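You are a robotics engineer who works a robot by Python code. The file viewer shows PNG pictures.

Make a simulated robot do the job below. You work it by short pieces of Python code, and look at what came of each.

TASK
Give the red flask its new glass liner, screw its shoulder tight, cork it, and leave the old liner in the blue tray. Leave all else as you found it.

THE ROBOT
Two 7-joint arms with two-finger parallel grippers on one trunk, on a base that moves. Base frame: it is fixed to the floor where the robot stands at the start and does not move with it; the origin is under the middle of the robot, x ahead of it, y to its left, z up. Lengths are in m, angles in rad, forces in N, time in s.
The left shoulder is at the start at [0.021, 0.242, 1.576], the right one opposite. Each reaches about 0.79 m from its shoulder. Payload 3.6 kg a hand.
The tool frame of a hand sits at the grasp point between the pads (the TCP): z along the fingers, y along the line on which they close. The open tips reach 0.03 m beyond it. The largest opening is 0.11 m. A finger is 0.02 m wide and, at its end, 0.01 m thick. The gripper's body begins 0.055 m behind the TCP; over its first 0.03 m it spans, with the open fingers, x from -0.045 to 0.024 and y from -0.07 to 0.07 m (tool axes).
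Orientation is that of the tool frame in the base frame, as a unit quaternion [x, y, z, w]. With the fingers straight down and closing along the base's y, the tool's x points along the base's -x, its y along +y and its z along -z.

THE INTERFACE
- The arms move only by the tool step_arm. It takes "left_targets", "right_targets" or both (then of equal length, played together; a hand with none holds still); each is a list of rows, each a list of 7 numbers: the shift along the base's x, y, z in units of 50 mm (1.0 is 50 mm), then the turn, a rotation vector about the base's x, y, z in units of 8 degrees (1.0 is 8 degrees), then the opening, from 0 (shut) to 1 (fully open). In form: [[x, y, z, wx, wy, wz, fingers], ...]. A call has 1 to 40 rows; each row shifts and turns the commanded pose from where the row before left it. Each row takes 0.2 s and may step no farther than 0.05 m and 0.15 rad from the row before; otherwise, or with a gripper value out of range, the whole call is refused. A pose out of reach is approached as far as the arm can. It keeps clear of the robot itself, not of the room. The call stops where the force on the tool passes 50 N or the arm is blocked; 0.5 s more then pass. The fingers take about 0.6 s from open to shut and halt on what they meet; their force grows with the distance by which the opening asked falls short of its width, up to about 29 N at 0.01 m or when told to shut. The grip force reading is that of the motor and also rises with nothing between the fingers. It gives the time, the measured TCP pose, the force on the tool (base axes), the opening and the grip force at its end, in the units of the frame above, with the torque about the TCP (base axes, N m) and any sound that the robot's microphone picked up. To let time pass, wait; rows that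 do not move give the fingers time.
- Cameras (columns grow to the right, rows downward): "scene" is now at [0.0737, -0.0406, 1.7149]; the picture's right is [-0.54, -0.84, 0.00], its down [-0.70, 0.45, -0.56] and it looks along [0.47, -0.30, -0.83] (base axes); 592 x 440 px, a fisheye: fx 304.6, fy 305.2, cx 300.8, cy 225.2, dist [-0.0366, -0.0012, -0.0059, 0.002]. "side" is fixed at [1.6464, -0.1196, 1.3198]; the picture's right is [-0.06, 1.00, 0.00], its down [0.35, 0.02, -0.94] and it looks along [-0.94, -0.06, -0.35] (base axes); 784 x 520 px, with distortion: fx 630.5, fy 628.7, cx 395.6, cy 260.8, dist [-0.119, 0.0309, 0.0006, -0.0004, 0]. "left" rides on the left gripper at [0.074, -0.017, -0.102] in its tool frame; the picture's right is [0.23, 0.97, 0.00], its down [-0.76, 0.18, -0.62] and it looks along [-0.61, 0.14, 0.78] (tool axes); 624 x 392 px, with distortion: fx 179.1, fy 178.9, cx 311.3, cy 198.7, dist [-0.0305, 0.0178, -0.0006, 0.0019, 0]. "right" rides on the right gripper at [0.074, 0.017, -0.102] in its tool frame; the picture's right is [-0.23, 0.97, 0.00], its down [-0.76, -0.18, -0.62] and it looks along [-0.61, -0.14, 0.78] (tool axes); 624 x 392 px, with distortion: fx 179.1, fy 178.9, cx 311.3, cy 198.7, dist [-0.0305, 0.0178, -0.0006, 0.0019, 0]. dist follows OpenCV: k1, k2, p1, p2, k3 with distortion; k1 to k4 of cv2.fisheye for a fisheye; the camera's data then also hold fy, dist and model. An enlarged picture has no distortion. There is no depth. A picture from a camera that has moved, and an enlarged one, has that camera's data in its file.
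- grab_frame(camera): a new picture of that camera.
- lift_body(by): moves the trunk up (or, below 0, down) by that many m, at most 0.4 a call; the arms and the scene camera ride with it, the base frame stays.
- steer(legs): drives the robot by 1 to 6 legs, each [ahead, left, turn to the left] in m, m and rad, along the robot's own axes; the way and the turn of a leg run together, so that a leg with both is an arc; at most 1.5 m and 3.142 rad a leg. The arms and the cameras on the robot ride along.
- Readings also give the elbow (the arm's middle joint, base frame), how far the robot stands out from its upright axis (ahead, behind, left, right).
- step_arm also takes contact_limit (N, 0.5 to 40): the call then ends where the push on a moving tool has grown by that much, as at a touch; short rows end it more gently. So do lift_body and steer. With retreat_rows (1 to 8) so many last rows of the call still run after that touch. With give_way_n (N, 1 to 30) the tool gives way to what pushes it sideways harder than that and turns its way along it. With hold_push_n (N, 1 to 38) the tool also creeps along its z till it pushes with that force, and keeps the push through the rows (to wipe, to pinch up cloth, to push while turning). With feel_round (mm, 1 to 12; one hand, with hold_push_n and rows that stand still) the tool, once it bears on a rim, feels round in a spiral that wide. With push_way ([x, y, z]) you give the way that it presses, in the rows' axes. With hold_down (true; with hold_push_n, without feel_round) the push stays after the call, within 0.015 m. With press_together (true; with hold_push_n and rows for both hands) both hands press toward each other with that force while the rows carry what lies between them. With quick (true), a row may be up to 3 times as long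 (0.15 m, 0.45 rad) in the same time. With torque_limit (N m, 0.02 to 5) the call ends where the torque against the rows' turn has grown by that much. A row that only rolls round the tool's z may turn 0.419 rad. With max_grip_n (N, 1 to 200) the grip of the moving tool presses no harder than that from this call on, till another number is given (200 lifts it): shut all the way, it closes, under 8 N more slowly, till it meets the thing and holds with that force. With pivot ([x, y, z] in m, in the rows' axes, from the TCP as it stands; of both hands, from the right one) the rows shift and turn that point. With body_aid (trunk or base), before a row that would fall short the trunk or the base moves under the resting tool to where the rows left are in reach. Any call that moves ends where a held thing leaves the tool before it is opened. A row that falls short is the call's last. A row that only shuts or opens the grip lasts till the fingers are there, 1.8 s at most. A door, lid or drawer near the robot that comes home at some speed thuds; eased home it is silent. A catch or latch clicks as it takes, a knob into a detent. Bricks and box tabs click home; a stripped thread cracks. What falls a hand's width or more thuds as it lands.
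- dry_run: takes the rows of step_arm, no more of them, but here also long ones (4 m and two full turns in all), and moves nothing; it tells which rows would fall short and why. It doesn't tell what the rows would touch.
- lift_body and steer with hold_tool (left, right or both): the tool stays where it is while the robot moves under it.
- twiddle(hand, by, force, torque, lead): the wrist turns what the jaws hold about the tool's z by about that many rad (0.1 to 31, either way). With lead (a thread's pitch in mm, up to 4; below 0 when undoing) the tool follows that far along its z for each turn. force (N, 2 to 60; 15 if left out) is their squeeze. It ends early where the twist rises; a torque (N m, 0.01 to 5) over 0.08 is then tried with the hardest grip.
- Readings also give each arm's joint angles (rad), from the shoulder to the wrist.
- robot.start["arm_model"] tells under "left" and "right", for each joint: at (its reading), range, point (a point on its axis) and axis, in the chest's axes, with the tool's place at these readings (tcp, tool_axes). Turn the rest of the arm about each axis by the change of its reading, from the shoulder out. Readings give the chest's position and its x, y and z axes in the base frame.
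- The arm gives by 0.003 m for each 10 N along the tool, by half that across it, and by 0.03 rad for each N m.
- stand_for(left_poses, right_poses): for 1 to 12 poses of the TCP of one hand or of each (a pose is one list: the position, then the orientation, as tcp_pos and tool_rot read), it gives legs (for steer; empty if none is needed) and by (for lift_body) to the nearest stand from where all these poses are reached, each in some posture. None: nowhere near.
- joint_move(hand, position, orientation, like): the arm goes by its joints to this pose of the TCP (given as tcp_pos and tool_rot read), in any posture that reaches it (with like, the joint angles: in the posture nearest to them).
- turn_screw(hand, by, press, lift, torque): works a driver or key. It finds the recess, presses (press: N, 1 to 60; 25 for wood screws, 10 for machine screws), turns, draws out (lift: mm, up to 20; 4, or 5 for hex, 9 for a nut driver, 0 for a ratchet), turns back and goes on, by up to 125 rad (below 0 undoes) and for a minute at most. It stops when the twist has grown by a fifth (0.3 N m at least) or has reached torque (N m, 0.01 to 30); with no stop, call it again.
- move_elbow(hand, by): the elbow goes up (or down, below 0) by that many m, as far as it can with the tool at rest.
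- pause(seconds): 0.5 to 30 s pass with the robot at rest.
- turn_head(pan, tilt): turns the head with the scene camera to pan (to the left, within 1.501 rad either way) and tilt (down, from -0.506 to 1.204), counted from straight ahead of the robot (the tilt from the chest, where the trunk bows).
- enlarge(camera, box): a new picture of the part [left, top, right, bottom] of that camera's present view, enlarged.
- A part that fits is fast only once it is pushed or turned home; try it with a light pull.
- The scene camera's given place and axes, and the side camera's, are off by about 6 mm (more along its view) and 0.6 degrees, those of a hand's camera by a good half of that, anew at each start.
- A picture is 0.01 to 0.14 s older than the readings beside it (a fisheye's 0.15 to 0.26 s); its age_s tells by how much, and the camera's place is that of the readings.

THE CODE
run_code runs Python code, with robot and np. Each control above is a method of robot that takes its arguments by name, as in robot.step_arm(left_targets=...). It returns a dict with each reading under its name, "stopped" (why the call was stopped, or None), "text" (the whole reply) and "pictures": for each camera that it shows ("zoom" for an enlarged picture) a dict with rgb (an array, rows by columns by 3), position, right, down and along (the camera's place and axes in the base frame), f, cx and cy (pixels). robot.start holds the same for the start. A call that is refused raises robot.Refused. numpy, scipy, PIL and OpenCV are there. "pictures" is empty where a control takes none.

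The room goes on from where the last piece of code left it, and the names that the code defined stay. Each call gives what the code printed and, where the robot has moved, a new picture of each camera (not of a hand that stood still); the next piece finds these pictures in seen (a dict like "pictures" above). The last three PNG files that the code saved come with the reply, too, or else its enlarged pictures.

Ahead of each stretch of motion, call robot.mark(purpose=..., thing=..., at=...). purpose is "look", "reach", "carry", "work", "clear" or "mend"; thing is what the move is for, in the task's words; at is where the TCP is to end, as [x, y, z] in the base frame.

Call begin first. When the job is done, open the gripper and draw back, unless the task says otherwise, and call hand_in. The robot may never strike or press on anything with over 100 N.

Request:
begin()

```text
The code runs in /workdir/runs/start0.
time_s: 0.0
left_tcp_pos: [0.3489, -0.0097, 1.0856]
left_tool_rot: [0.0, 1.0, 0.0, 0.0]
left_wrist_force: [0.9, -0.3, -0.7]
left_moment: [-0.03, 0.0, -0.02]
left_finger_gap: 0.1101
left_finger_force: 0.0
left_joint angles: [0.302, -0.126, -0.731, 1.321, 0.766, -1.991, 1.396]
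left_elbow: [0.1313, 0.1832, 1.2888]
right_tcp_pos: [0.3936, -0.3523, 1.0265]
right_tool_rot: [0.0, 1.0, 0.001, 0.0]
right_wrist_force: [-0.9, -1.2, -0.1]
right_moment: [0.01, -0.01, 0.0]
right_finger_gap: 0.11
right_finger_force: 0.0
right_joint angles: [0.463, 0.695, -0.913, 1.194, 1.264, -1.34, 0.75]
right_elbow: [0.1493, -0.4233, 1.3557]
trunk travel left (down, up): [-0.689, 0.074]
robot x, y, heading: [0.0015, -0.0007, 0.002]
stands out: [0.453, 0.27, 0.301, 0.499]
chest position: [0.0008, -0.0003, 1.5762]
chest axes: [[1.0, 0.0, -0.0018], [0.0, 1.0, 0.0002], [0.0018, -0.0002, 1.0]]
head pan, tilt: [-0.574, 0.977]
at 0 s; pictures: scene, right, left, side
```

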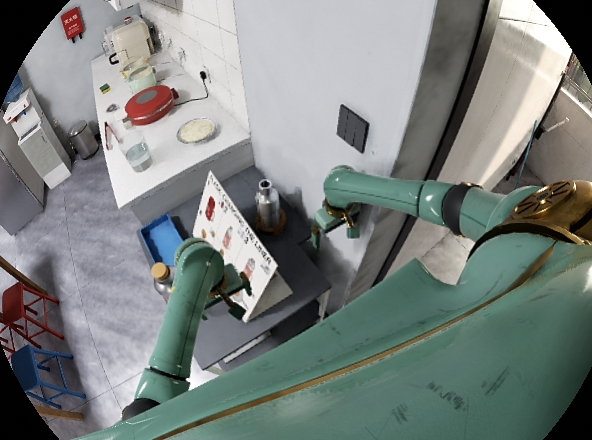

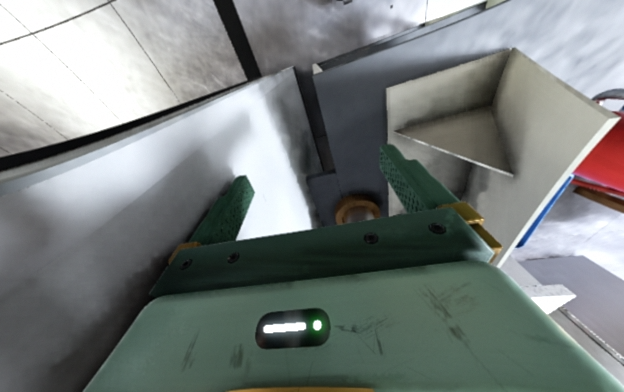

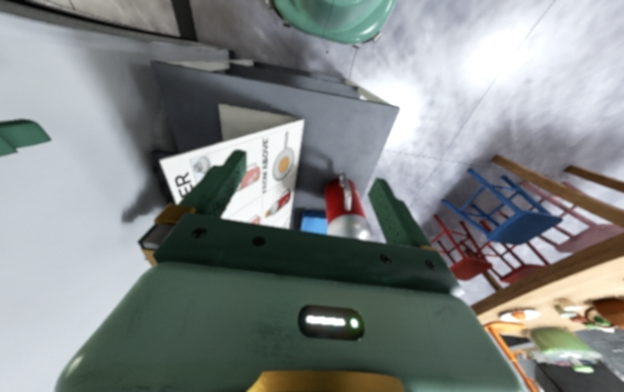

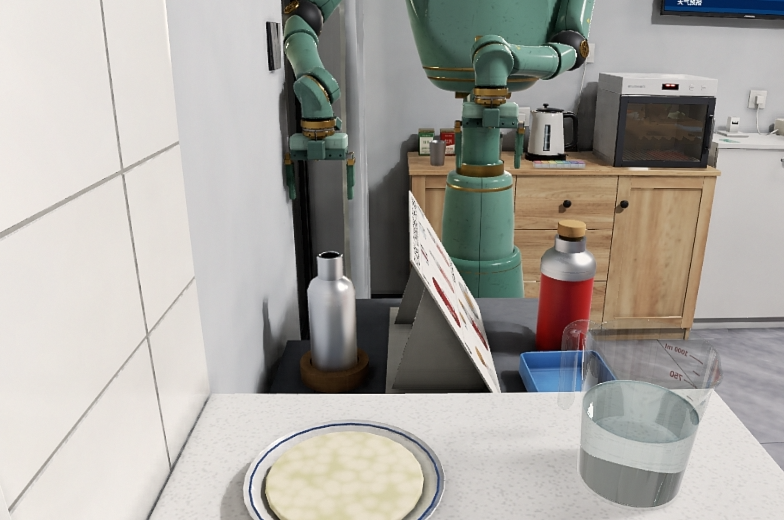

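```python
from PIL import Image
import cv2, json
def save(p,name):
    Image.fromarray(np.asarray(p['rgb']).astype(np.uint8)).save(name)
print(robot.start.keys())
print(robot.start['arm_model'])
for k,v in robot.start['pictures'].items():
    print(k,{a:b for a,b in v.items() if a!='rgb'})
a=robot.enlarge(camera='scene',box=[170,160,300,330])
b=robot.enlarge(camera='left',box=[150,100,380,245])
c=robot.enlarge(camera='side',box=[480,200,660,400])
print(a['pictures']['zoom']['rgb'].shape)
```

```text
dict_keys(['stopped', 'text', 'time_s', 'left_tcp_pos', 'left_tool_rot', 'left_wrist_force', 'left_moment', 'left_finger_gap', 'left_finger_force', 'left_joint angles', 'left_elbow', 'right_tcp_pos', 'right_tool_rot', 'right_wrist_force', 'right_moment', 'right_finger_gap', 'right_finger_force', 'right_joint angles', 'right_elbow', 'trunk travel left (down, up)', 'robot x, y, heading', 'stands out', 'chest position', 'chest axes', 'head pan, tilt', 'pictures', 'arm_model'])
{'left': {'at': [0.30142, -0.12497, -0.73059, 1.32139, 0.76637, -1.99194, 1.39644], 'range': [[-1.15192, 2.96706], [-0.40143, 2.56563], [-2.56563, 2.56563], [0.03491, 2.51327], [-2.86234, 2.86234], [-2.86234, 2.86234], [-3.00197, 3.00197]], 'point': [[0.0195, 0.174, 0.0002], [0.0195, 0.242, 0.0002], [0.0471, 0.2303, -0.0885], [0.1315, 0.1837, -0.2866], [0.2029, 0.123, -0.3102], [0.3474, -0.0087, -0.2989], [0.3475, -0.0087, -0.3539]], 'axis': [[0.0, -1.0, 0.0002], [0.9548, 0.0001, 0.2971], [-0.2948, 0.1248, 0.9474], [-0.6647, -0.739, -0.1095], [-0.738, 0.6723, -0.0576], [-0.8536, -0.1503, 0.4988], [-0.0016, 0.0001, 1.0]], 'slides': [False, False, False, False, False, False, False], 'tcp': [0.3477, -0.0087, -0.4889], 'tool_axes': [[-1.0, -0.0001, -0.0016], [-0.0001, 1.0, -0.0001], [0.0016, -0.0001, -1.0]]},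 'right': {'at': [0.46269, 0.69412, -0.91298, 1.1945, 1.26344, -1.34059, 0.75067], 'range': [[-1.15192, 2.96706], [-0.40143, 2.56563], [-2.56563, 2.56563], [0.03491, 2.51327], [-2.86234, 2.86234], [-2.86234, 2.86234], [-3.00197, 3.00197]], 'point': [[0.0195, -0.1734, 0.0003], [0.0195, -0.2414, 0.0003], [0.0516, -0.3013, -0.0641], [0.1492, -0.4233, -0.2195], [0.2281, -0.4167, -0.2749], [0.3936, -0.352, -0.3571], [0.3937, -0.352, -0.4121]], 'axis': [[0.0, -1.0, 0.0002], [-0.8947, -0.0001, -0.4467], [0.3433, -0.6398, -0.6876], [0.5333, -0.4698, 0.7035], [0.8452, 0.3305, -0.42], [0.5915, -0.6333, -0.499], [0.0016, -0.0003, -1.0]], 'slides': [False, False, False, False, False, False, False], 'tcp': [0.3939, -0.352, -0.5472], 'tool_axes': [[-1.0, 0.0001, -0.0016], [0.0001, 1.0, -0.0003], [0.0016, -0.0003, -1.0]]}}
scene {'position': array([ 0.0737, -0.0406,  1.7149]), 'right': array([-0.5427, -0.8399,  0.    ]), 'down': array([-0.6964,  0.45  , -0.559 ]), 'along': array([ 0.4695, -0.3034, -0.8291]), 'f': 304.6, 'cx': 300.8, 'cy': 225.2, 'fy': 305.2, 'dist': array([-0.0366, -0.0012, -0.0059,  0.002 ]), 'model': 'fisheye', 'age_s': 0.243}
right {'position': array([ 0.3208, -0.3359,  1.128 ]), 'right': array([ 2.267e-01,  9.739e-01, -9.000e-04]), 'down': array([ 0.7621, -0.1768,  0.6229]), 'along': array([ 0.6066, -0.1419, -0.7823]), 'f': 179.1, 'cx': 311.3, 'cy': 198.7, 'fy': 178.9, 'dist': array([-0.0305,  0.0178, -0.0006,  0.0019,  0.    ]), 'model': 'radial', 'age_s': 0.084}
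left {'position': array([ 0.2734, -0.0253,  1.1882]), 'right': array([-2.272e-01,  9.738e-01,  7.000e-04]), 'down': array([0.7615, 0.1772, 0.6235]), 'along': array([ 0.6071,  0.1423, -0.7818]), 'f': 179.1, 'cx': 311.3, 'cy': 198.7, 'fy': 178.9, 'dist': array([-0.0305,  0.0178, -0.0006,  0.0019,  0.    ]), 'model': 'radial', 'age_s': 0.081}
side {'position': array([ 1.6464, -0.1196,  1.3198]), 'right': array([-0.0613,  0.9981,  0.    ]), 'down': array([ 0.348 ,  0.0214, -0.9373]), 'along': array([-0.9355, -0.0575, -0.3486]), 'f': 630.5, 'cx': 395.6, 'cy': 260.8, 'fy': 628.7, 'dist': array([-0.119 ,  0.0309,  0.0006, -0.0004,  0.    ]), 'model': 'radial', 'age_s': 0.078}
(592, 592, 3)
at 0 s; pictures: 002_zoom.png, 003_zoom.png, 004_zoom.png
```

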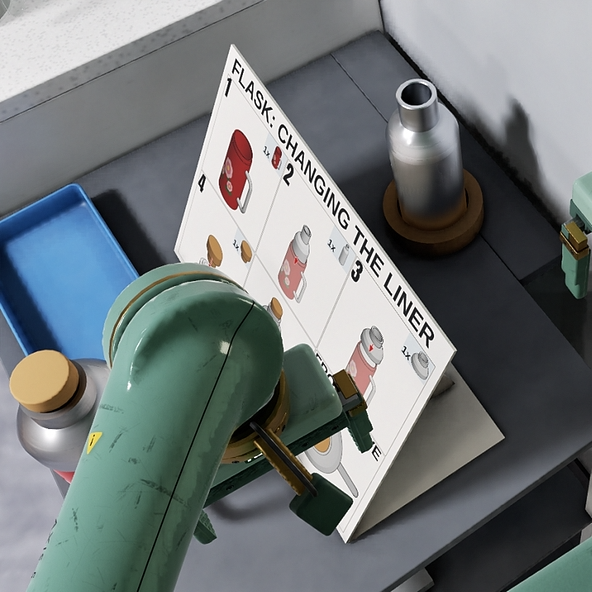

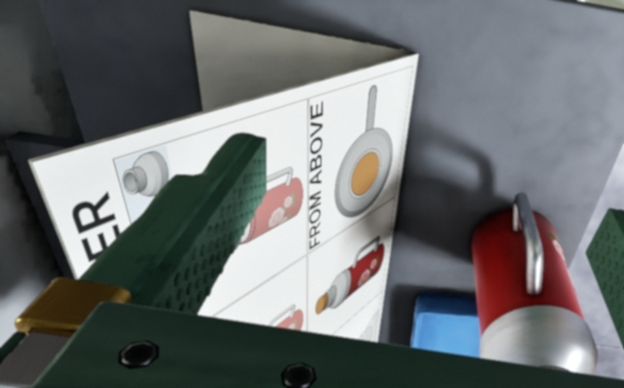

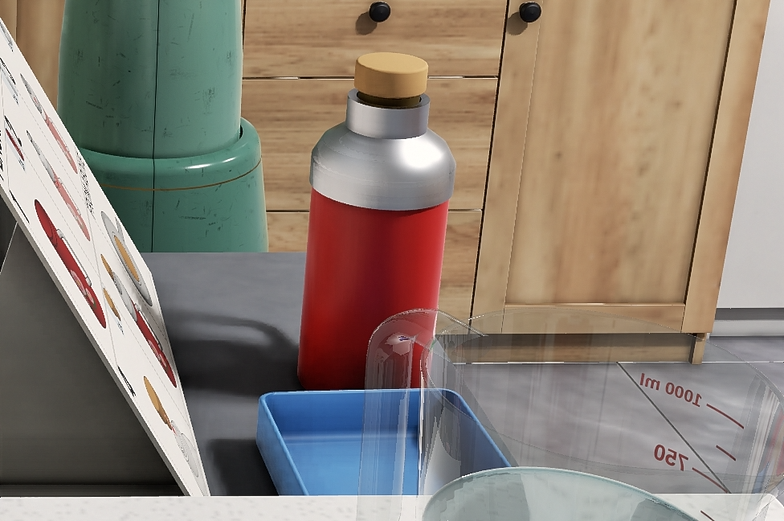

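```python
from scipy.spatial.transform import Rotation as Rot
def ray(p,u,v):
    K=np.array([[p['f'],0,p['cx']],[0,p.get('fy',p['f']),p['cy']],[0,0,1]],float)
    pt=np.array([[[u,v]]],float)
    d=p.get('dist')
    if d is None or len(d)==0: xy=np.array([(u-K[0,2])/K[0,0],(v-K[1,2])/K[1,1]])
    elif p.get('model')=='fisheye': xy=cv2.fisheye.undistortPoints(pt,K,np.array(d,float))[0,0]
    else: xy=cv2.undistortPointsIter(pt,K,np.array(d,float),None,None,(3,100,1e-9))[0,0]
    r=xy[0]*np.array(p['right'])+xy[1]*np.array(p['down'])+np.array(p['along'])
    return np.array(p['position'],float),r/np.linalg.norm(r)
def proj(p,X):
    X=np.atleast_2d(np.array(X,float))-np.array(p['position'])
    C=np.stack([X@np.array(p['right']),X@np.array(p['down']),X@np.array(p['along'])],1)
    K=np.array([[p['f'],0,p['cx']],[0,p.get('fy',p['f']),p['cy']],[0,0,1]],float)
    d=p.get('dist')
    if d is None or len(d)==0: return np.stack([K[0,0]*C[:,0]/C[:,2]+K[0,2],K[1,1]*C[:,1]/C[:,2]+K[1,2]],1)
    if p.get('model')=='fisheye': return cv2.fisheye.projectPoints(C[None],np.zeros(3),np.zeros(3),K,np.array(d,float))[0].reshape(-1,2)
    return cv2.projectPoints(C,np.zeros(3),np.zeros(3),K,np.array(d,float))[0].reshape(-1,2)
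def tri(*rs):
    A=np.zeros((3,3));b=np.zeros(3)
    for o,d in rs:
        M=np.eye(3)-np.outer(d,d);A+=M;b+=M@o
    X=np.linalg.solve(A,b)
    return X,[float(np.linalg.norm(np.cross(X-o,d))) for o,d in rs]
def onz(r,z):
    o,d=r;return o+d*(z-o[2])/d[2]
np.set_printoptions(precision=4,suppress=True,linewidth=160)
def zoom(cam,box):
    return robot.enlarge(camera=cam,box=box)['pictures']['zoom']
zs0=a['pictures']['zoom'];zl0=b['pictures']['zoom'];zd0=c['pictures']['zoom']
print({k:v for k,v in zs0.items() if k!='rgb'})
z1=zoom('scene',[195,170,255,260])
z2=zoom('scene',[215,225,285,295])
z3=zoom('side',[280,240,400,400])
```

```text
{'position': array([ 0.0737, -0.0406,  1.7149]), 'right': array([-0.5427, -0.8399,  0.    ]), 'down': array([-0.6964,  0.45  , -0.559 ]), 'along': array([ 0.4695, -0.3034, -0.8291]), 'f': 951.2, 'cx': 528.0, 'cy': 222.5, 'age_s': 0.243}
at 0 s; pictures: 005_zoom.png, 006_zoom.png, 007_zoom.png
```

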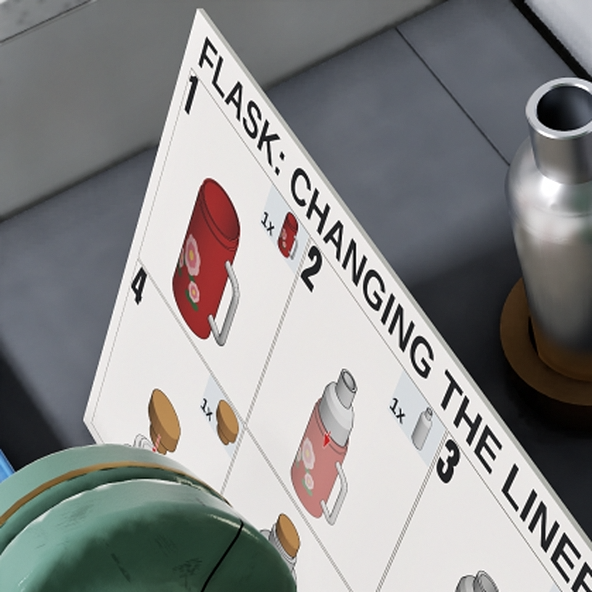

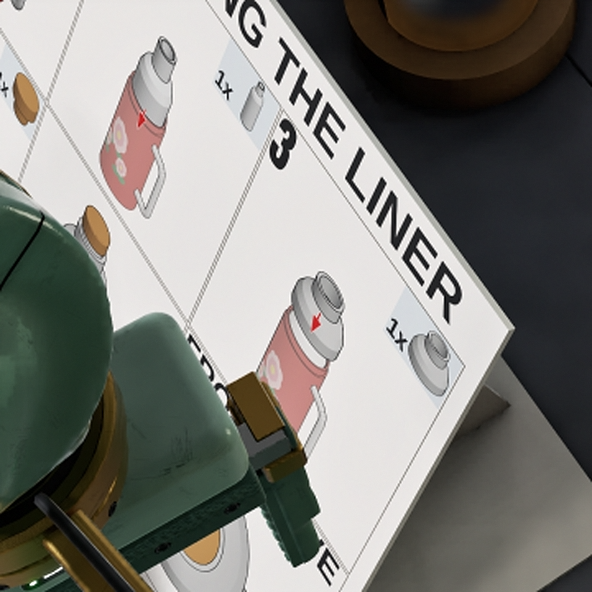

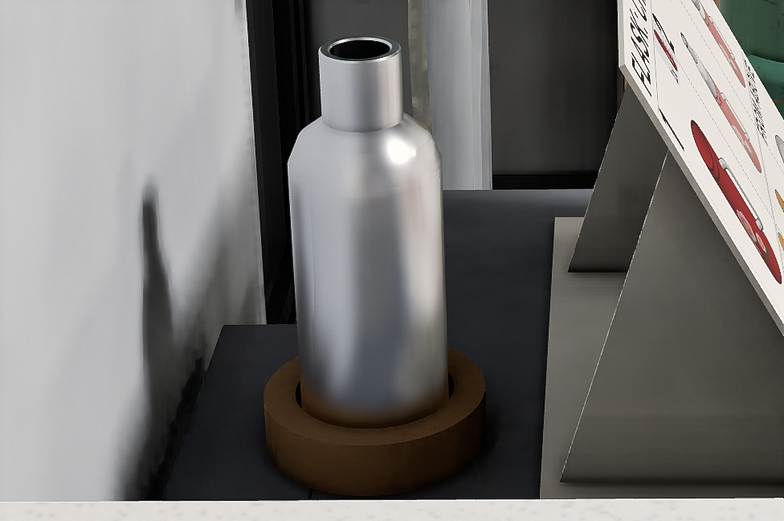

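```python
P0=robot.start['pictures']
print('cork top',tri(ray(zs0,44,380),ray(zd0,392,61)))
print('liner top',tri(ray(zs0,416,93),ray(z3,360,48)))
print('card far top',tri(ray(zs0,232,45),ray(z3,621,66)))
print('card near top',tri(ray(zs0,455,350),ray(P0['side'],410,190),ray(zl0,30,160)))
print('card near bottom',tri(ray(zs0,345,542),ray(zl0,417,55)))
z4=zoom('scene',[125,200,205,310])
z5=zoom('side',[490,290,640,410])
z6=zoom('left',[290,150,400,250])
```

```text
cork top (array([0.5681, 0.1211, 0.9952]), [0.0066345709718683065, 0.006634570971868124])
liner top (array([ 0.6892, -0.2936,  0.974 ]), [0.008002924963890186, 0.008002924963890263])
card far top (array([ 0.8169, -0.1559,  1.0129]), [0.0066686282886254614, 0.006668628288625581])
card near top (array([ 0.3987, -0.1723,  1.0092]), [0.007581476081270773, 0.005334315382833736, 0.00273104041461291])
card near bottom (array([ 0.3528, -0.026 ,  0.8841]), [0.007051876240330948, 0.007051876240330914])
at 0 s; pictures: 008_zoom.png, 009_zoom.png, 010_zoom.png
```

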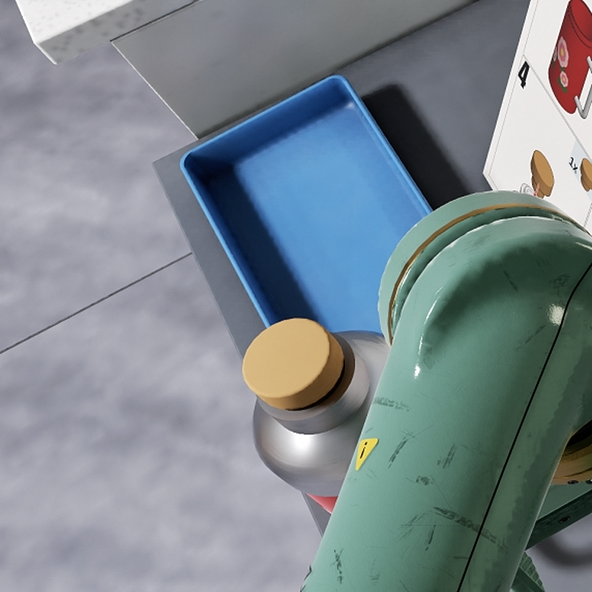

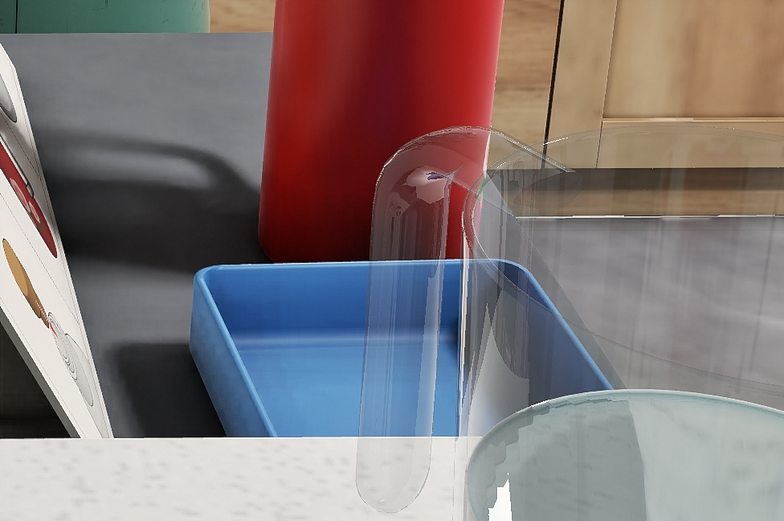

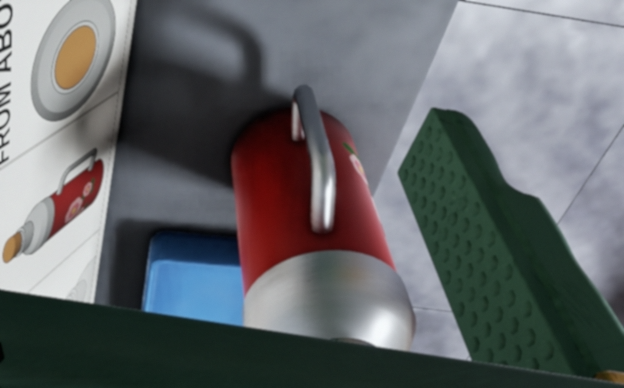

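```python
def draw(p,pts,name,col=(255,0,255)):
    im=np.ascontiguousarray(np.asarray(p['rgb']).astype(np.uint8)).copy()
    for u,v in proj(p,pts):
        if abs(u)<5000 and abs(v)<5000: cv2.circle(im,(int(round(u*16)),int(round(v*16))),24,col,-1,cv2.LINE_AA,4)
    Image.fromarray(im).save(name)
def tips(st,h):
    R=Rot.from_quat(st[h+'_tool_rot']).as_matrix();p=np.array(st[h+'_tcp_pos']);g=st[h+'_finger_gap']/2
    return [p+R@np.array([x,s*(g+y),0.03]) for s in(-1,1) for x in(-.01,.01) for y in(0,.01)]
S=robot.start
za=zoom('side',[270,140,370,210]);zb=zoom('side',[440,110,540,180]);zc=zoom('scene',[305,200,365,260])
draw(za,tips(S,'right'),'a.png');draw(zb,tips(S,'left'),'b.png');draw(zc,tips(S,'right'),'c.png')
```

```text
at 0 s; pictures: a.png, b.png, c.png
```

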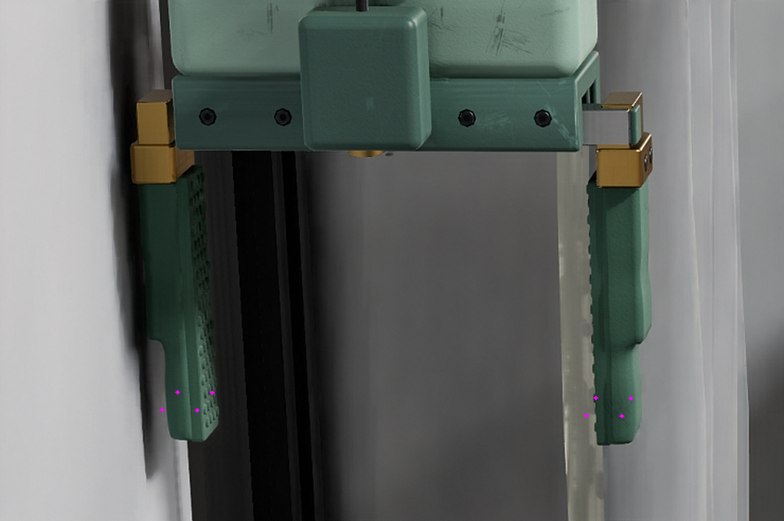

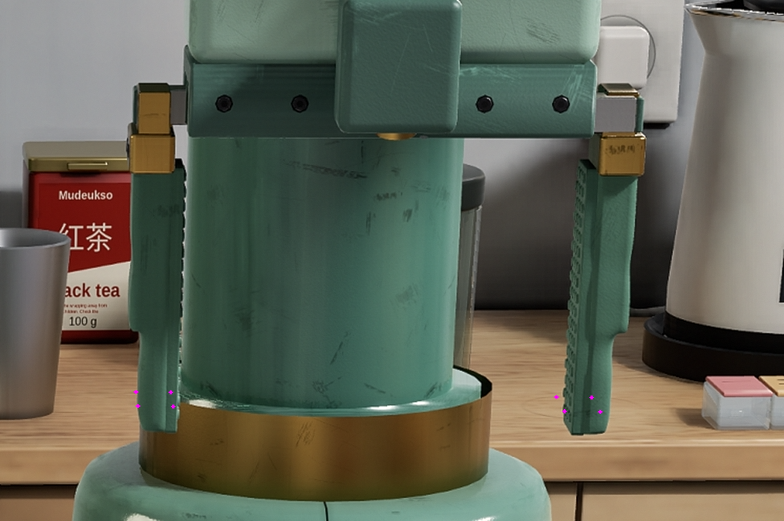

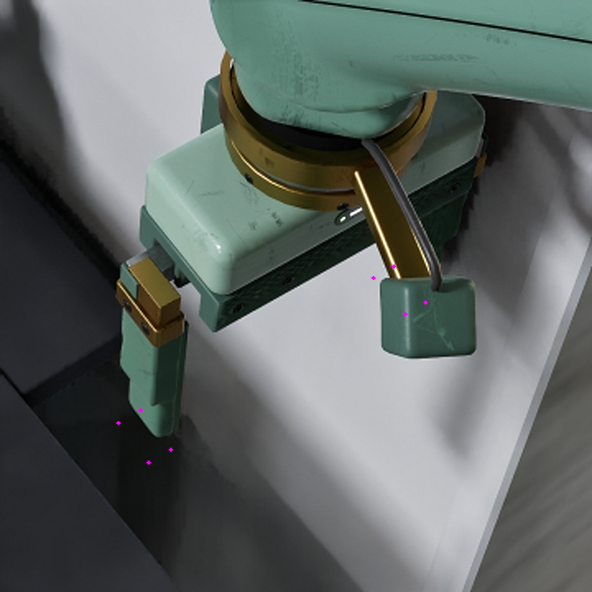

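```python
from scipy.optimize import least_squares
CAL={k:np.zeros(6) for k in('scene','side','left','right')}
def fix(p,cam,c=None):
    c=CAL[cam] if c is None else c
    M=np.stack([p['right'],p['down'],p['along']],1)
    U,_,Vt=np.linalg.svd(M);M=U@Vt
    M2=M@Rot.from_rotvec(c[3:]).as_matrix()
    q=dict(p);q['position']=np.array(p['position'])+M@c[:3];q['right'],q['down'],q['along']=M2.T
    return q
def tp(st,h,v):
    return np.array(st[h+'_tcp_pos'])+Rot.from_quat(st[h+'_tool_rot']).apply(v)
KN=[('side',za,(186.5,440),tp(S,'right',[-.008,-.06,.03])),('side',za,(615.5,443),tp(S,'right',[-.008,.06,.03])),
    ('side',zb,(160,432),tp(S,'left',[-.008,-.06,.03])),('side',zb,(590,434),tp(S,'left',[-.008,.06,.03])),
    ('scene',zc,(144,421),tp(S,'right',[0,.065,.03]))]
TIE=[[('scene',zs0,(44,380)),('side',zd0,(392,61))],[('scene',zs0,(416,93)),('side',z3,(360,48))],
     [('scene',zs0,(232,45)),('side',z3,(621,66))],
     [('scene',z2,(510,331)),('side',P0['side'],(410,190)),('left',zl0,(30,160)),('right',P0['right'],(617,116))]]
def calib(show=True):
    names=list(CAL)
    def res(x):
        c={n:x[6*i:6*i+6] for i,n in enumerate(names)};r=[]
        for n in names:
            s=1 if n in('scene','side') else .55
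            r+=list(c[n]/(s*np.array([.004,.004,.007,.007,.007,.007])))
        for cam,p,uv,X in KN:
            o,d=ray(fix(p,cam,c[cam]),*uv);r+=list(np.cross(X-o,d)/(.001 if cam in('scene','side') else .0005))
        for t in TIE:
            rs=[ray(fix(p,cam,c[cam]),*uv) for cam,p,uv in t];X,_=tri(*rs)
            for o,d in rs:r+=list(np.cross(X-o,d)/.001)
        return np.array(r)
    s=least_squares(res,np.concatenate([CAL[n] for n in names]),x_scale=.005)
    for i,n in enumerate(names):CAL[n]=s.x[6*i:6*i+6]
    if show:
        print(CAL,s.cost)
        for cam,p,uv,X in KN:
            o,d=ray(fix(p,cam),*uv);print(cam,round(np.linalg.norm(np.cross(X-o,d))*1000,1),end='; ')
        print()
        for t in TIE:
            X,e=tri(*[ray(fix(p,cam),*uv) for cam,p,uv in t]);print(X,np.round(e,4))
calib()
def R_(cam,p,u,v): return ray(fix(p,cam),u,v)
print('table corner near-left',tri(R_('scene',P0['scene'],201,369),R_('left',P0['left'],399,107)))
print('table corner near-right',tri(R_('scene',P0['scene'],331,287),R_('left',P0['left'],151,61),R_('right',P0['right'],313,73)))
print('card base near right',tri(R_('scene',zs0,504,437),R_('left',zl0,190,11),R_('right',P0['right'],387,88),R_('side',z3,555,217)))
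z7=zoom('scene',[160,250,350,400])
```

```text
{'scene': array([-0.0003,  0.0012, -0.0082, -0.0073, -0.0057, -0.0006]), 'side': array([-0.0012, -0.0014,  0.002 ,  0.0052, -0.0013,  0.0044]), 'left': array([-0.0013, -0.0012, -0.0042,  0.0009, -0.0015,  0.0005]), 'right': array([ 0.0009,  0.0013, -0.0025, -0.0003,  0.0007,  0.0009])} 6.166751193113241
side 0.5; side 0.8; side 0.9; side 0.3; scene 0.5; 
[0.5588 0.1257 0.9998] [0.0005 0.0005]
[ 0.6841 -0.2897  0.9771] [0.0007 0.0007]
[ 0.8107 -0.1516  1.0157] [0.0004 0.0004]
[ 0.3913 -0.1691  1.015 ] [0.0003 0.0006 0.0005 0.0004]
table corner near-left (array([0.3146, 0.1855, 0.7543]), [0.005268350086666372, 0.005268350086666377])
table corner near-right (array([ 0.3448, -0.3352,  0.7465]), [0.002521121383914216, 0.0025234929594181678, 0.003423060754596613])
card base near right (array([ 0.3946, -0.2109,  0.7537]), [0.0009140430485534733, 0.0013963346595098948, 0.0007495255646535858, 0.0008881368693588669])
at 0 s; pictures: 014_zoom.png
```

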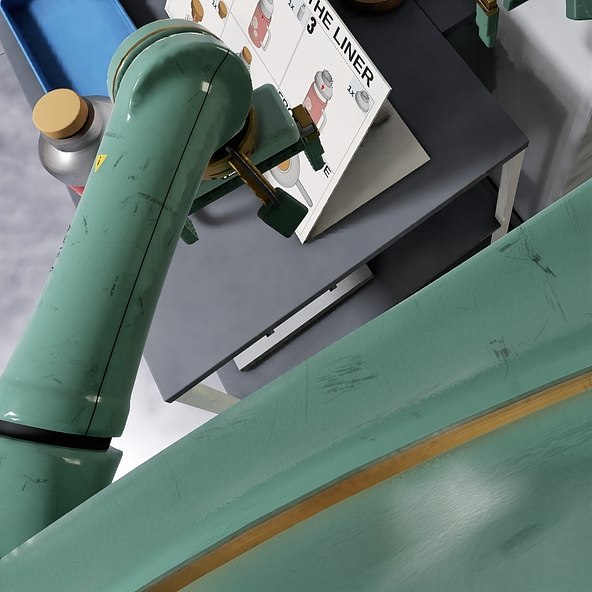

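```python
def ortho(p,cam,z,xr,yr,name,res=.001,grid=.1):
    xs=np.arange(xr[1],xr[0],-res);ys=np.arange(yr[1],yr[0],-res)
    X,Y=np.meshgrid(xs,ys,indexing='ij')
    q=fix(p,cam);W=np.stack([X.ravel(),Y.ravel(),np.full(X.size,z)],1)
    uv=proj(q,W);uv[(W-q['position'])@q['along']<0.01]=-10
    uv=uv.reshape(X.shape+(2,)).astype(np.float32)
    im=cv2.remap(np.asarray(p['rgb']).astype(np.uint8),uv[...,0],uv[...,1],cv2.INTER_CUBIC)
    for x in np.arange(np.ceil(xr[0]/grid)*grid,xr[1],grid):
        r=int(round((xr[1]-x)/res));cv2.line(im,(0,r),(im.shape[1],r),(255,255,0),1);cv2.putText(im,'%.2f'%x,(2,r-2),0,.4,(255,0,255),1)
    for y in np.arange(np.ceil(yr[0]/grid)*grid,yr[1],grid):
        r=int(round((yr[1]-y)/res));cv2.line(im,(r,0),(r,im.shape[0]),(255,255,0),1);cv2.putText(im,'%.2f'%y,(r+2,12),0,.4,(255,0,255),1)
    Image.fromarray(im).save(name)
ortho(P0['scene'],'scene',.75,(.2,1.0),(-.55,.35),'a.png')
ortho(P0['scene'],'scene',0,(-.2,2.0),(-.6,1.8),'b.png',res=.003,grid=.25)
ortho(P0['left'],'left',0,(-.5,1.5),(-.6,1.8),'c.png',res=.003,grid=.25)
for n,uv in dict(nl=(167,402),nr=(528,142),cardb=(303,241)).items():print(n,onz(R_('scene',z7,*uv),.75))
print('far left',onz(R_('scene',z4,153,163),.75))
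for z in(.78,.785):
  print('tray',z,[onz(R_('scene',z4,*uv),z) for uv in[(176,155),(343,70)]],[onz(R_('side',z5,*uv),z) for uv in[(190,266),(520,259)]])
def onx(r,x):
    o,d=r;return o+d*(x-o[0])/d[0]
def prof(cam,p,c,pts):
    for n,uv in pts.items():
        o,d=R_(cam,p,*uv);t=((c[0]-o[0])*d[0]+(c[1]-o[1])*d[1])/(d[0]**2+d[1]**2);X=o+t*d
        print(n,'r',round(np.hypot(X[0]-c[0],X[1]-c[1]),4),'z',round(X[2],4))
prof('side',zd0,(.5588,.1257),dict(ck_l=(356,62),ck_r=(429,62),ckb_l=(354,87),nk_l=(347,97),nk_r=(430,100),nkb_l=(346,125),sh_l=(311,155),sh_r=(457,160),shb_l=(309,185),shb_r=(454,193),b_l=(310,200),b_r=(448,205),bot_l=(298,378)))
prof('side',z3,(.6841,-.2897),dict(l=(319,48),r=(402,47),nb=(322,118),sh_l=(288,162),sh_r=(441,158),ring_l=(264,398),ring_r=(486,392),ringb=(266,450)))
```

```text
nl [0.3139 0.1868 0.75  ]
nr [ 0.3449 -0.3352  0.75  ]
cardb [ 0.3909 -0.0218  0.75  ]
far left [0.9688 0.2252 0.75  ]
tray 0.78 [array([0.9387, 0.1995, 0.78  ]), array([0.9489, 0.0591, 0.78  ])] [array([0.6379, 0.0367, 0.78  ]), array([0.6244, 0.177 , 0.78  ])]
tray 0.785 [array([0.9341, 0.1983, 0.785 ]), array([0.9442, 0.0586, 0.785 ])] [array([0.6472, 0.0352, 0.785 ]), array([0.6338, 0.1743, 0.785 ])]
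ck_l r 0.0236 z 0.9975
ck_r r 0.0252 z 1.0014
ckb_l r 0.0235 z 0.9791
nk_l r 0.0277 z 0.9714
nk_r r 0.0285 z 0.974
nkb_l r 0.0267 z 0.9505
sh_l r 0.0492 z 0.9261
sh_r r 0.0509 z 0.9322
shb_l r 0.049 z 0.9029
shb_r r 0.0514 z 0.9074
b_l r 0.0474 z 0.8913
b_r r 0.0483 z 0.8978
bot_l r 0.0457 z 0.7462
l r 0.0199 z 0.9779
r r 0.0219 z 0.9766
nb r 0.0202 z 0.9399
sh_l r 0.0387 z 0.9169
sh_r r 0.04 z 0.9151
ring_l r 0.0585 z 0.7819
ring_r r 0.0607 z 0.7777
ringb r 0.0592 z 0.7502
at 0 s; pictures: a.png, b.png, c.png
```

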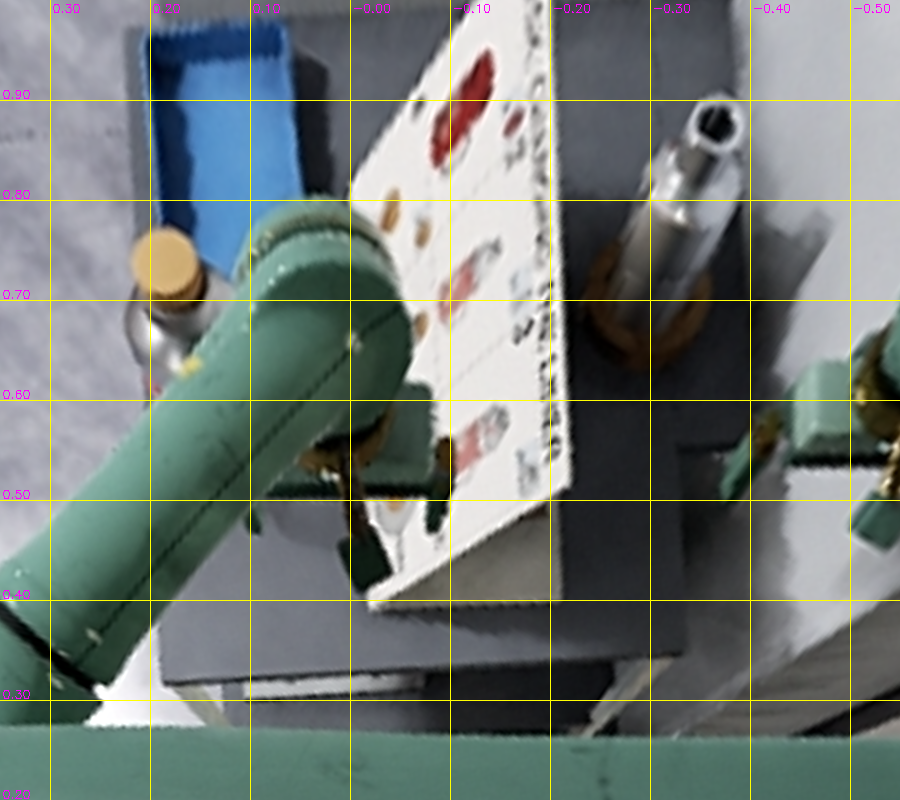

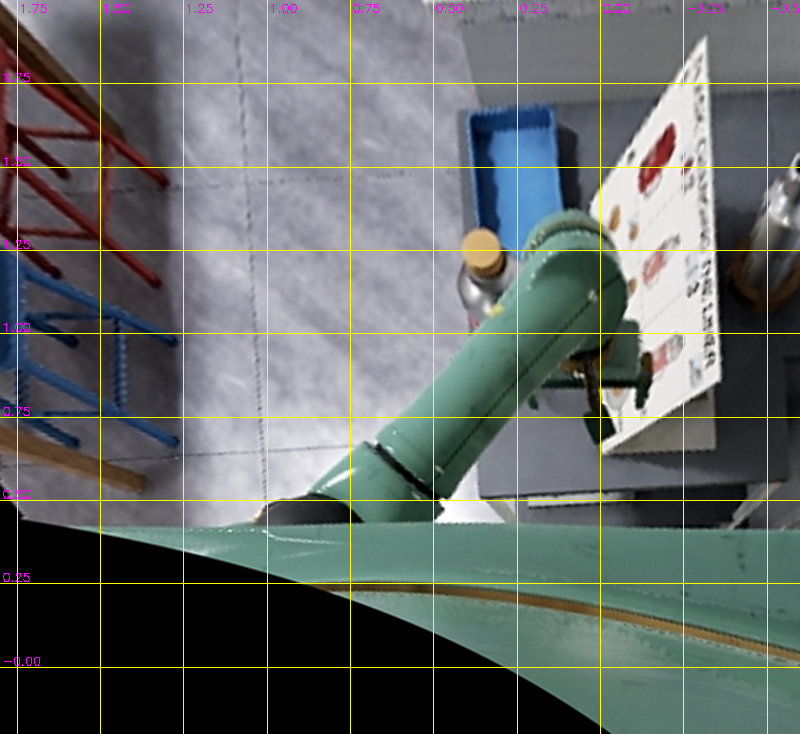

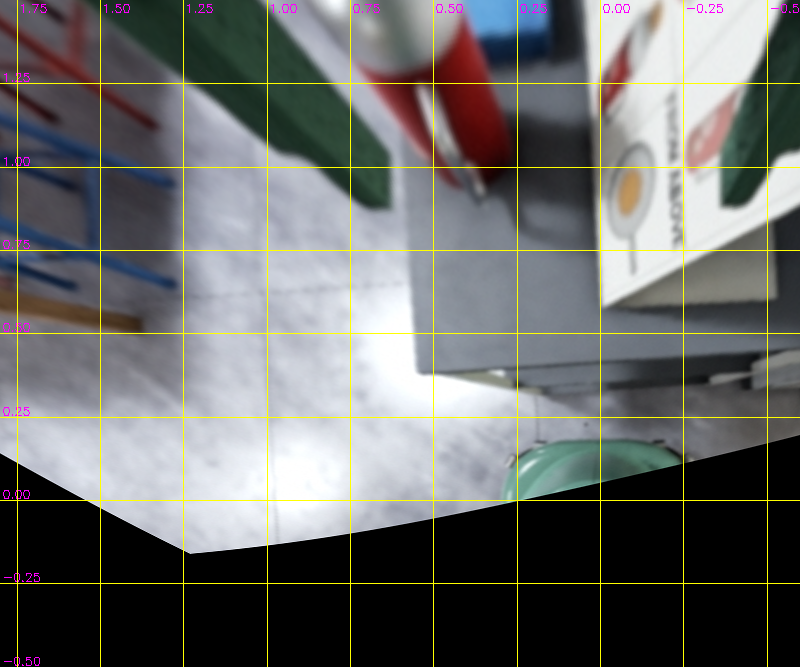

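```python
AM=robot.start['arm_model']
def fk(h,q):
    m=AM[h];R=np.eye(3);t=np.zeros(3);pts=[]
    for i in range(7):
        p=np.array(m['point'][i]);a=np.array(m['axis'][i]);a=a/np.linalg.norm(a)
        pts.append(R@p+t)
        Ri=Rot.from_rotvec(a*(q[i]-m['at'][i])).as_matrix()
        t=t+R@(p-Ri@p);R=R@Ri
    T=np.array(m['tool_axes']).T
    return R@np.array(m['tcp'])+t,R@T,np.array(pts)
def Rz(a):return Rot.from_rotvec([0,0,a]).as_matrix()
def ik(h,p,R,stand,q0,w=.02):
    x,y,hd,z=stand;B=Rz(hd);o=np.array([x,y,z]);pl=B.T@(np.array(p)-o);Rl=B.T@R
    rg=np.array(AM[h]['range']);q0=np.clip(q0,rg[:,0]+1e-3,rg[:,1]-1e-3)
    def f(q):
        a,b,_=fk(h,q);return np.r_[(a-pl)*10,Rot.from_matrix(b@Rl.T).as_rotvec()*2,w*(q-q0)]
    s=least_squares(f,q0,bounds=(rg[:,0],rg[:,1]));a,b,pts=fk(h,s.x)
    return s.x,np.linalg.norm(s.fun[:6]),pts@B.T+o
def ori(zdir,xhint):
    z=np.array(zdir,float);z/=np.linalg.norm(z);x=np.array(xhint,float);x-=z*(x@z);x/=np.linalg.norm(x)
    return np.stack([x,np.cross(z,x),z],1)
def down(az=180):
    a=np.radians(az);return ori([0,0,-1],[np.cos(a),np.sin(a),0])
def side(al,tilt=0):
    a=np.radians(al);t=np.radians(tilt);return ori([-np.cos(a)*np.cos(t),-np.sin(a)*np.cos(t),-np.sin(t)],[0,0,1])
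def simpath(h,q,way,n=8,pr=True):
    # way: list of (p,R,stand)
    for (p0,R0,s0),(p1,R1,s1) in zip(way[:-1],way[1:]):
        rv=Rot.from_matrix(R1@R0.T).as_rotvec();worst=0
        for t in np.linspace(0,1,n+1)[1:]:
            q,e,pts=ik(h,np.array(p0)*(1-t)+np.array(p1)*t,Rot.from_rotvec(rv*t).as_matrix()@R0,np.array(s0)*(1-t)+np.array(s1)*t,q);worst=max(worst,e)
        if pr:print(h,np.round(p1,3),'q',np.round(q,2),'err %.3f worst %.3f'%(e,worst),'elbow',np.round(pts[3],3))
    return q
s0=(0,0,0,1.576);s1=(.08,.12,0,1.576);s2=(.08,.12,0,1.24)
F=np.array([.559,.126,0])
u=np.array([np.cos(np.radians(110)),np.sin(np.radians(110)),0])
pre=F+.13*u+[0,0,.83]
simpath('left',np.array(S['left_joint angles']),[(S['left_tcp_pos'],down(),s0),(pre+[-.08,-.12,.336],side(110),s0),(pre,side(110),s2),(F+[0,0,.83],side(110),s2),(F+[0,0,.96],side(110),s2),(F+[0,0,1.15],side(110),s2)])
simpath('right',np.array(S['right_joint angles']),[(S['right_tcp_pos'],down(),s0),([.42,-.15,1.12],down(),s0),([.5,-.03,1.12],down(),s1),([.5,-.03,1.12],down(),s2),(F+[0,0,1.0],down(),s2),([.39,.06,1.0],down(),s2),([.39,.06,.82],down(),s2),([.39,.06,1.1],down(),s2),([.62,-.28,1.1],ori([.6,0,-.8],[-1,0,0]),s2),([.684,-.29,.96],ori([.6,0,-.8],[-1,0,0]),s2)])
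q_=lambda R:list(Rot.from_matrix(R).as_quat())
print(robot.stand_for(left_poses=[list(F+[0,0,.83])+q_(side(110))],right_poses=[list(F+[0,0,.97])+q_(down()),[.39,.06,.82]+q_(down())])['text'])
z8=zoom('scene',[235,228,255,248])
```

```text
left [0.435 0.128 1.166] q [ 0.21 -0.04  0.31  1.09  2.06 -1.8   1.84] err 0.000 worst 0.000 elbow [0.111 0.239 1.276]
left [0.515 0.248 0.83 ] q [ 0.21 -0.04  0.31  1.09  2.06 -1.8   1.84] err 0.000 worst 0.000 elbow [0.191 0.359 0.94 ]
left [0.559 0.126 0.83 ] q [ 0.38 -0.22  0.27  0.84  1.82 -1.54  1.61] err 0.000 worst 0.000 elbow [0.239 0.301 0.966]
left [0.559 0.126 0.96 ] q [ 0.26 -0.25  0.12  1.45  1.72 -1.56  2.15] err 0.000 worst 0.000 elbow [0.205 0.287 0.955]
left [0.559 0.126 1.15 ] q [ 0.46 -0.2  -0.01  1.85  1.62 -1.62  2.81] err 0.000 worst 0.000 elbow [0.261 0.298 0.979]
right [ 0.42 -0.15  1.12] q [ 0.64  0.41 -1.02  1.44  1.32 -1.83  1.39] err 0.000 worst 0.000 elbow [ 0.209 -0.344  1.348]
right [ 0.5  -0.03  1.12] q [ 0.64  0.41 -1.02  1.44  1.32 -1.83  1.39] err 0.000 worst 0.000 elbow [ 0.289 -0.224  1.348]
right [ 0.5  -0.03  1.12] q [ 1.48  0.6  -1.23  1.81  2.46 -2.38  2.09] err 0.000 worst 0.000 elbow [ 0.372 -0.275  1.226]
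right [0.559 0.126 1.   ] q [ 1.23  0.05 -1.19  1.23  1.9  -2.22  1.85] err 0.000 worst 0.000 elbow [ 0.398 -0.11   1.145]
right [0.39 0.06 1.  ] q [ 1.22  0.43 -1.39  2.11  2.08 -2.19  2.4 ] err 0.000 worst 0.000 elbow [ 0.379 -0.225  1.144]
right [0.39 0.06 0.82] q [ 0.76  0.4  -1.4   1.83  1.44 -1.93  1.98] err 0.000 worst 0.000 elbow [ 0.308 -0.217  1.027]
right [0.39 0.06 1.1 ] q [ 1.54  0.43 -1.37  2.12  2.41 -2.17  2.45] err 0.000 worst 0.000 elbow [ 0.395 -0.225  1.238]
right [ 0.62 -0.28  1.1 ] q [ 0.98  1.07 -0.74  1.72  1.51 -1.58  0.95] err 0.000 worst 0.000 elbow [ 0.251 -0.386  1.166]
right [ 0.684 -0.29   0.96 ] q [ 0.86  0.83 -0.79  1.28  1.22 -1.18  0.63] err 0.000 worst 0.000 elbow [ 0.284 -0.338  1.109]
legs: [[0.0, 0.225, 0.0]]
by: -0.5
at 0 s; pictures: scene, side, 016_zoom.png
```

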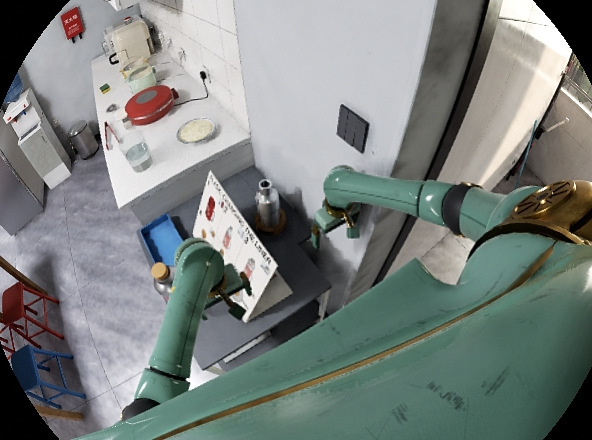

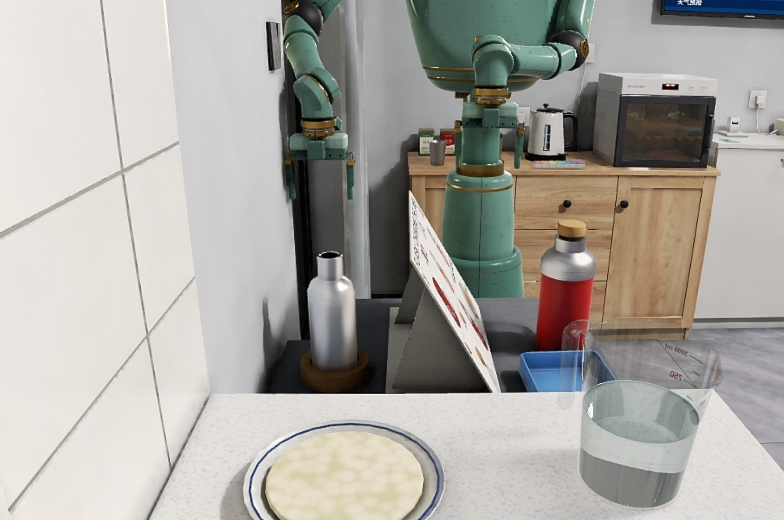

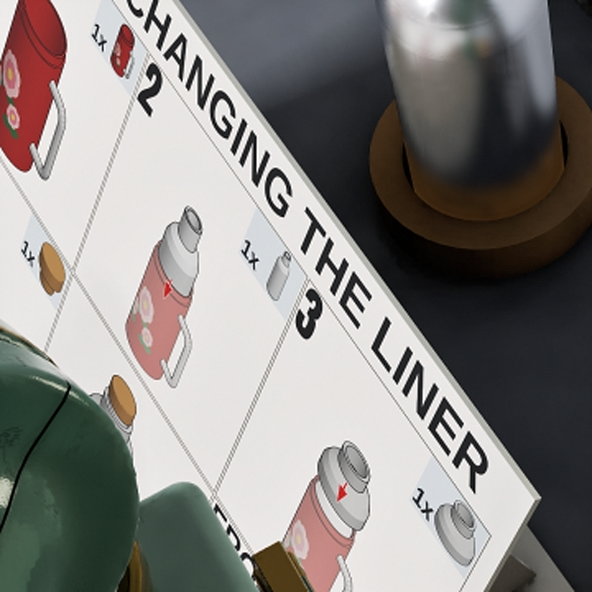

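```python
from scipy.spatial.transform import Slerp
from scipy.ndimage import gaussian_filter1d
ST=dict(robot.start);FING={'left':1.0,'right':1.0}
def upd(r,pr=True):
    global ST
    for k,v in r.items():
        if k!='pictures':ST[k]=v
    if pr:print(r['text'])
    return r
def pose(h):return np.array(ST[h+'_tcp_pos'],float),Rot.from_quat(ST[h+'_tool_rot']).as_matrix()
def plan(h,way,v=.2,w=.6,n=None,rnd=.015,start=None):
    """way: list of (pos,R or None,finger or None); smooth rows through them"""
    p,R=start or pose(h);P=[np.array(p)];Rs=[R];G=[FING[h]]
    for wp in way:
        wp=list(wp)+[None]*(3-len(wp))
        P.append(P[-1] if wp[0] is None else np.array(wp[0],float));Rs.append(Rs[-1] if wp[1] is None else wp[1]);G.append(G[-1] if wp[2] is None else wp[2])
    T=[0]
    for i in range(1,len(P)):
        T.append(T[-1]+max(np.linalg.norm(P[i]-P[i-1])/v,Rot.from_matrix(Rs[i]@Rs[i-1].T).magnitude()/w,1e-3))
    T=np.array(T);tt=np.linspace(0,T[-1],600)
    Pd=np.stack([np.interp(tt,T,np.array(P)[:,k]) for k in range(3)],1)
    if len(P)>2 and rnd>0:
        sg=min(rnd/v/(tt[1]),100);E=np.r_[2*Pd[0]-Pd[:0:-1],Pd,2*Pd[-1]-Pd[-2::-1]]
        Pd=gaussian_filter1d(E,sg,axis=0)[599:1199]
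    sl=Slerp(T,Rot.from_matrix(np.array(Rs)))
    m=n or int(np.ceil(T[-1]/.2+1.4))
    ww=np.array([min(1,(i+1)/3,(m-i)/3) for i in range(m)]);s=np.clip(np.r_[0,np.cumsum(ww)/ww.sum()]*T[-1],0,T[-1])
    Pp=np.stack([np.interp(s,tt,Pd[:,k]) for k in range(3)],1);Rr=sl(s);Gg=np.interp(s,T,G)
    return [list(map(float,np.r_[(Pp[i+1]-Pp[i])/.05,(Rr[i+1]*Rr[i].inv()).as_rotvec()/np.radians(8),np.clip(Gg[i+1],0,1)])) for i in range(m)]
def rows2(left=None,right=None,**k):
    d={h:w for h,w in(('left',left),('right',right)) if w}
    n=max(len(plan(h,w,**k)) for h,w in d.items());k['n']=n
    return {h+'_targets':plan(h,w,**k) for h,w in d.items()}
def run(rw,pr=True,**k):
    r=robot.step_arm(**rw,**k)
    for h in FING:
        if h+'_targets' in rw:FING[h]=rw[h+'_targets'][-1][6]
    return upd(r,pr)
def mark(p,t,at):robot.mark(purpose=p,thing=t,at=[float(x) for x in at])
pre=F+.14*u+[0,0,.83]
Lc=pre+[-.08,-.14,.33]
rw=rows2(left=[(Lc,side(110))],right=[([.40,-.31,1.10],),([.44,-.12,1.13],down())])
print(len(rw['left_targets']),robot.dry_run(**rw)['text'])
```

```text
21 every row is in reach
at 0 s; pictures: scene, side
```

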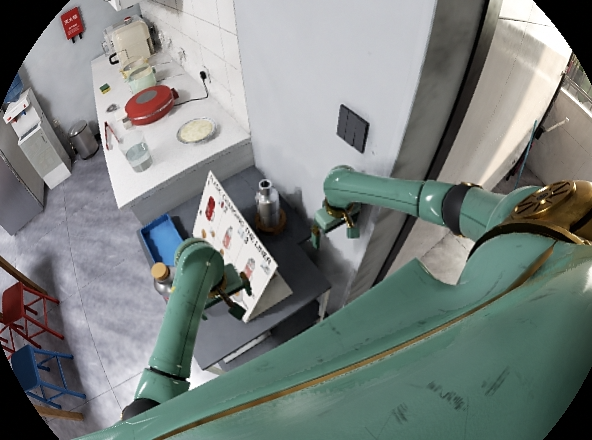

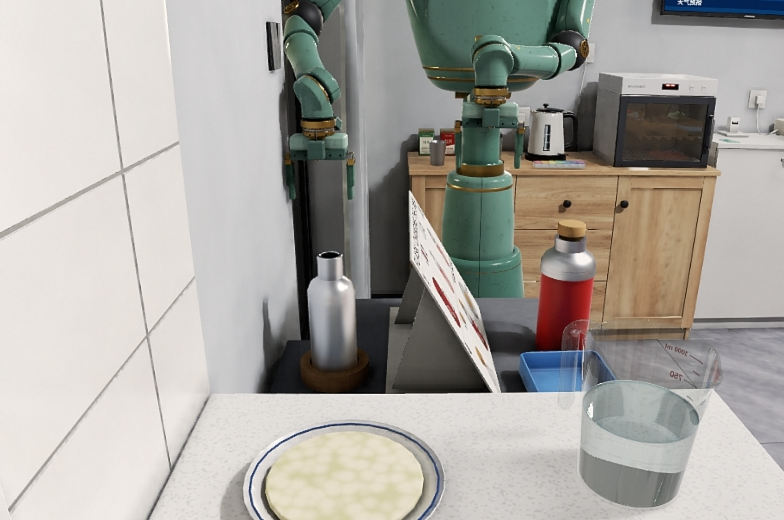

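```python
mark('reach','red flask',Lc)
r=run(rw)
r=upd(robot.turn_head(pan=0.0,tilt=0.85),False)
S1=dict(ST)
sc=robot.grab_frame(camera='scene')['pictures']['scene']
def zat(cam,X,half,p=None):
    p=p or robot.grab_frame(camera=cam)['pictures'][cam]
    u_,v_=proj(fix(p,cam),X)[0];H,W=p['rgb'].shape[:2]
    return zoom(cam,[int(max(0,u_-half)),int(max(0,v_-half)),int(min(W,u_+half)),int(min(H,v_+half))])
y1=zat('scene',F+[-.02,0,.87],50)
y2=zat('scene',[.6,-.08,.88],90)
```

```text
time_s: 4.8
left_tcp_pos: [0.4293, 0.1191, 1.1599]
left_tool_rot: [0.58, -0.405, 0.579, 0.406]
left_wrist_force: [0.4, -0.7, 0.5]
left_moment: [-0.02, 0.0, -0.04]
left_finger_gap: 0.1101
left_finger_force: 0.0
left_joint angles: [0.197, -0.077, 0.34, 1.1, 2.021, -1.817, 1.833]
left_elbow: [0.1083, 0.2288, 1.2756]
right_tcp_pos: [0.4403, -0.1202, 1.1322]
right_tool_rot: [0.0, 1.0, 0.001, -0.001]
right_wrist_force: [0.4, 0.1, -0.5]
right_moment: [0.03, 0.02, -0.01]
right_finger_gap: 0.11
right_finger_force: 0.1
right_joint angles: [0.712, 0.321, -1.047, 1.347, 1.342, -1.854, 1.41]
right_elbow: [0.232, -0.3139, 1.3568]
left joints allow a turn about the tool's z of: [1.222, -1.571]
right joints allow a turn about the tool's z of: [1.92, -4.363]
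trunk travel left (down, up): [-0.689, 0.074]
robot x, y, heading: [0.0015, -0.0007, 0.002]
stands out: [0.502, 0.27, 0.355, 0.394]
chest position: [0.0009, -0.0001, 1.5758]
chest axes: [[1.0, 0.0, -0.0018], [0.0, 1.0, 0.0001], [0.0018, -0.0001, 1.0]]
head pan, tilt: [-0.574, 0.977]
at 6 s; pictures: scene, right, left, side, 024_zoom.png, 026_zoom.png
```

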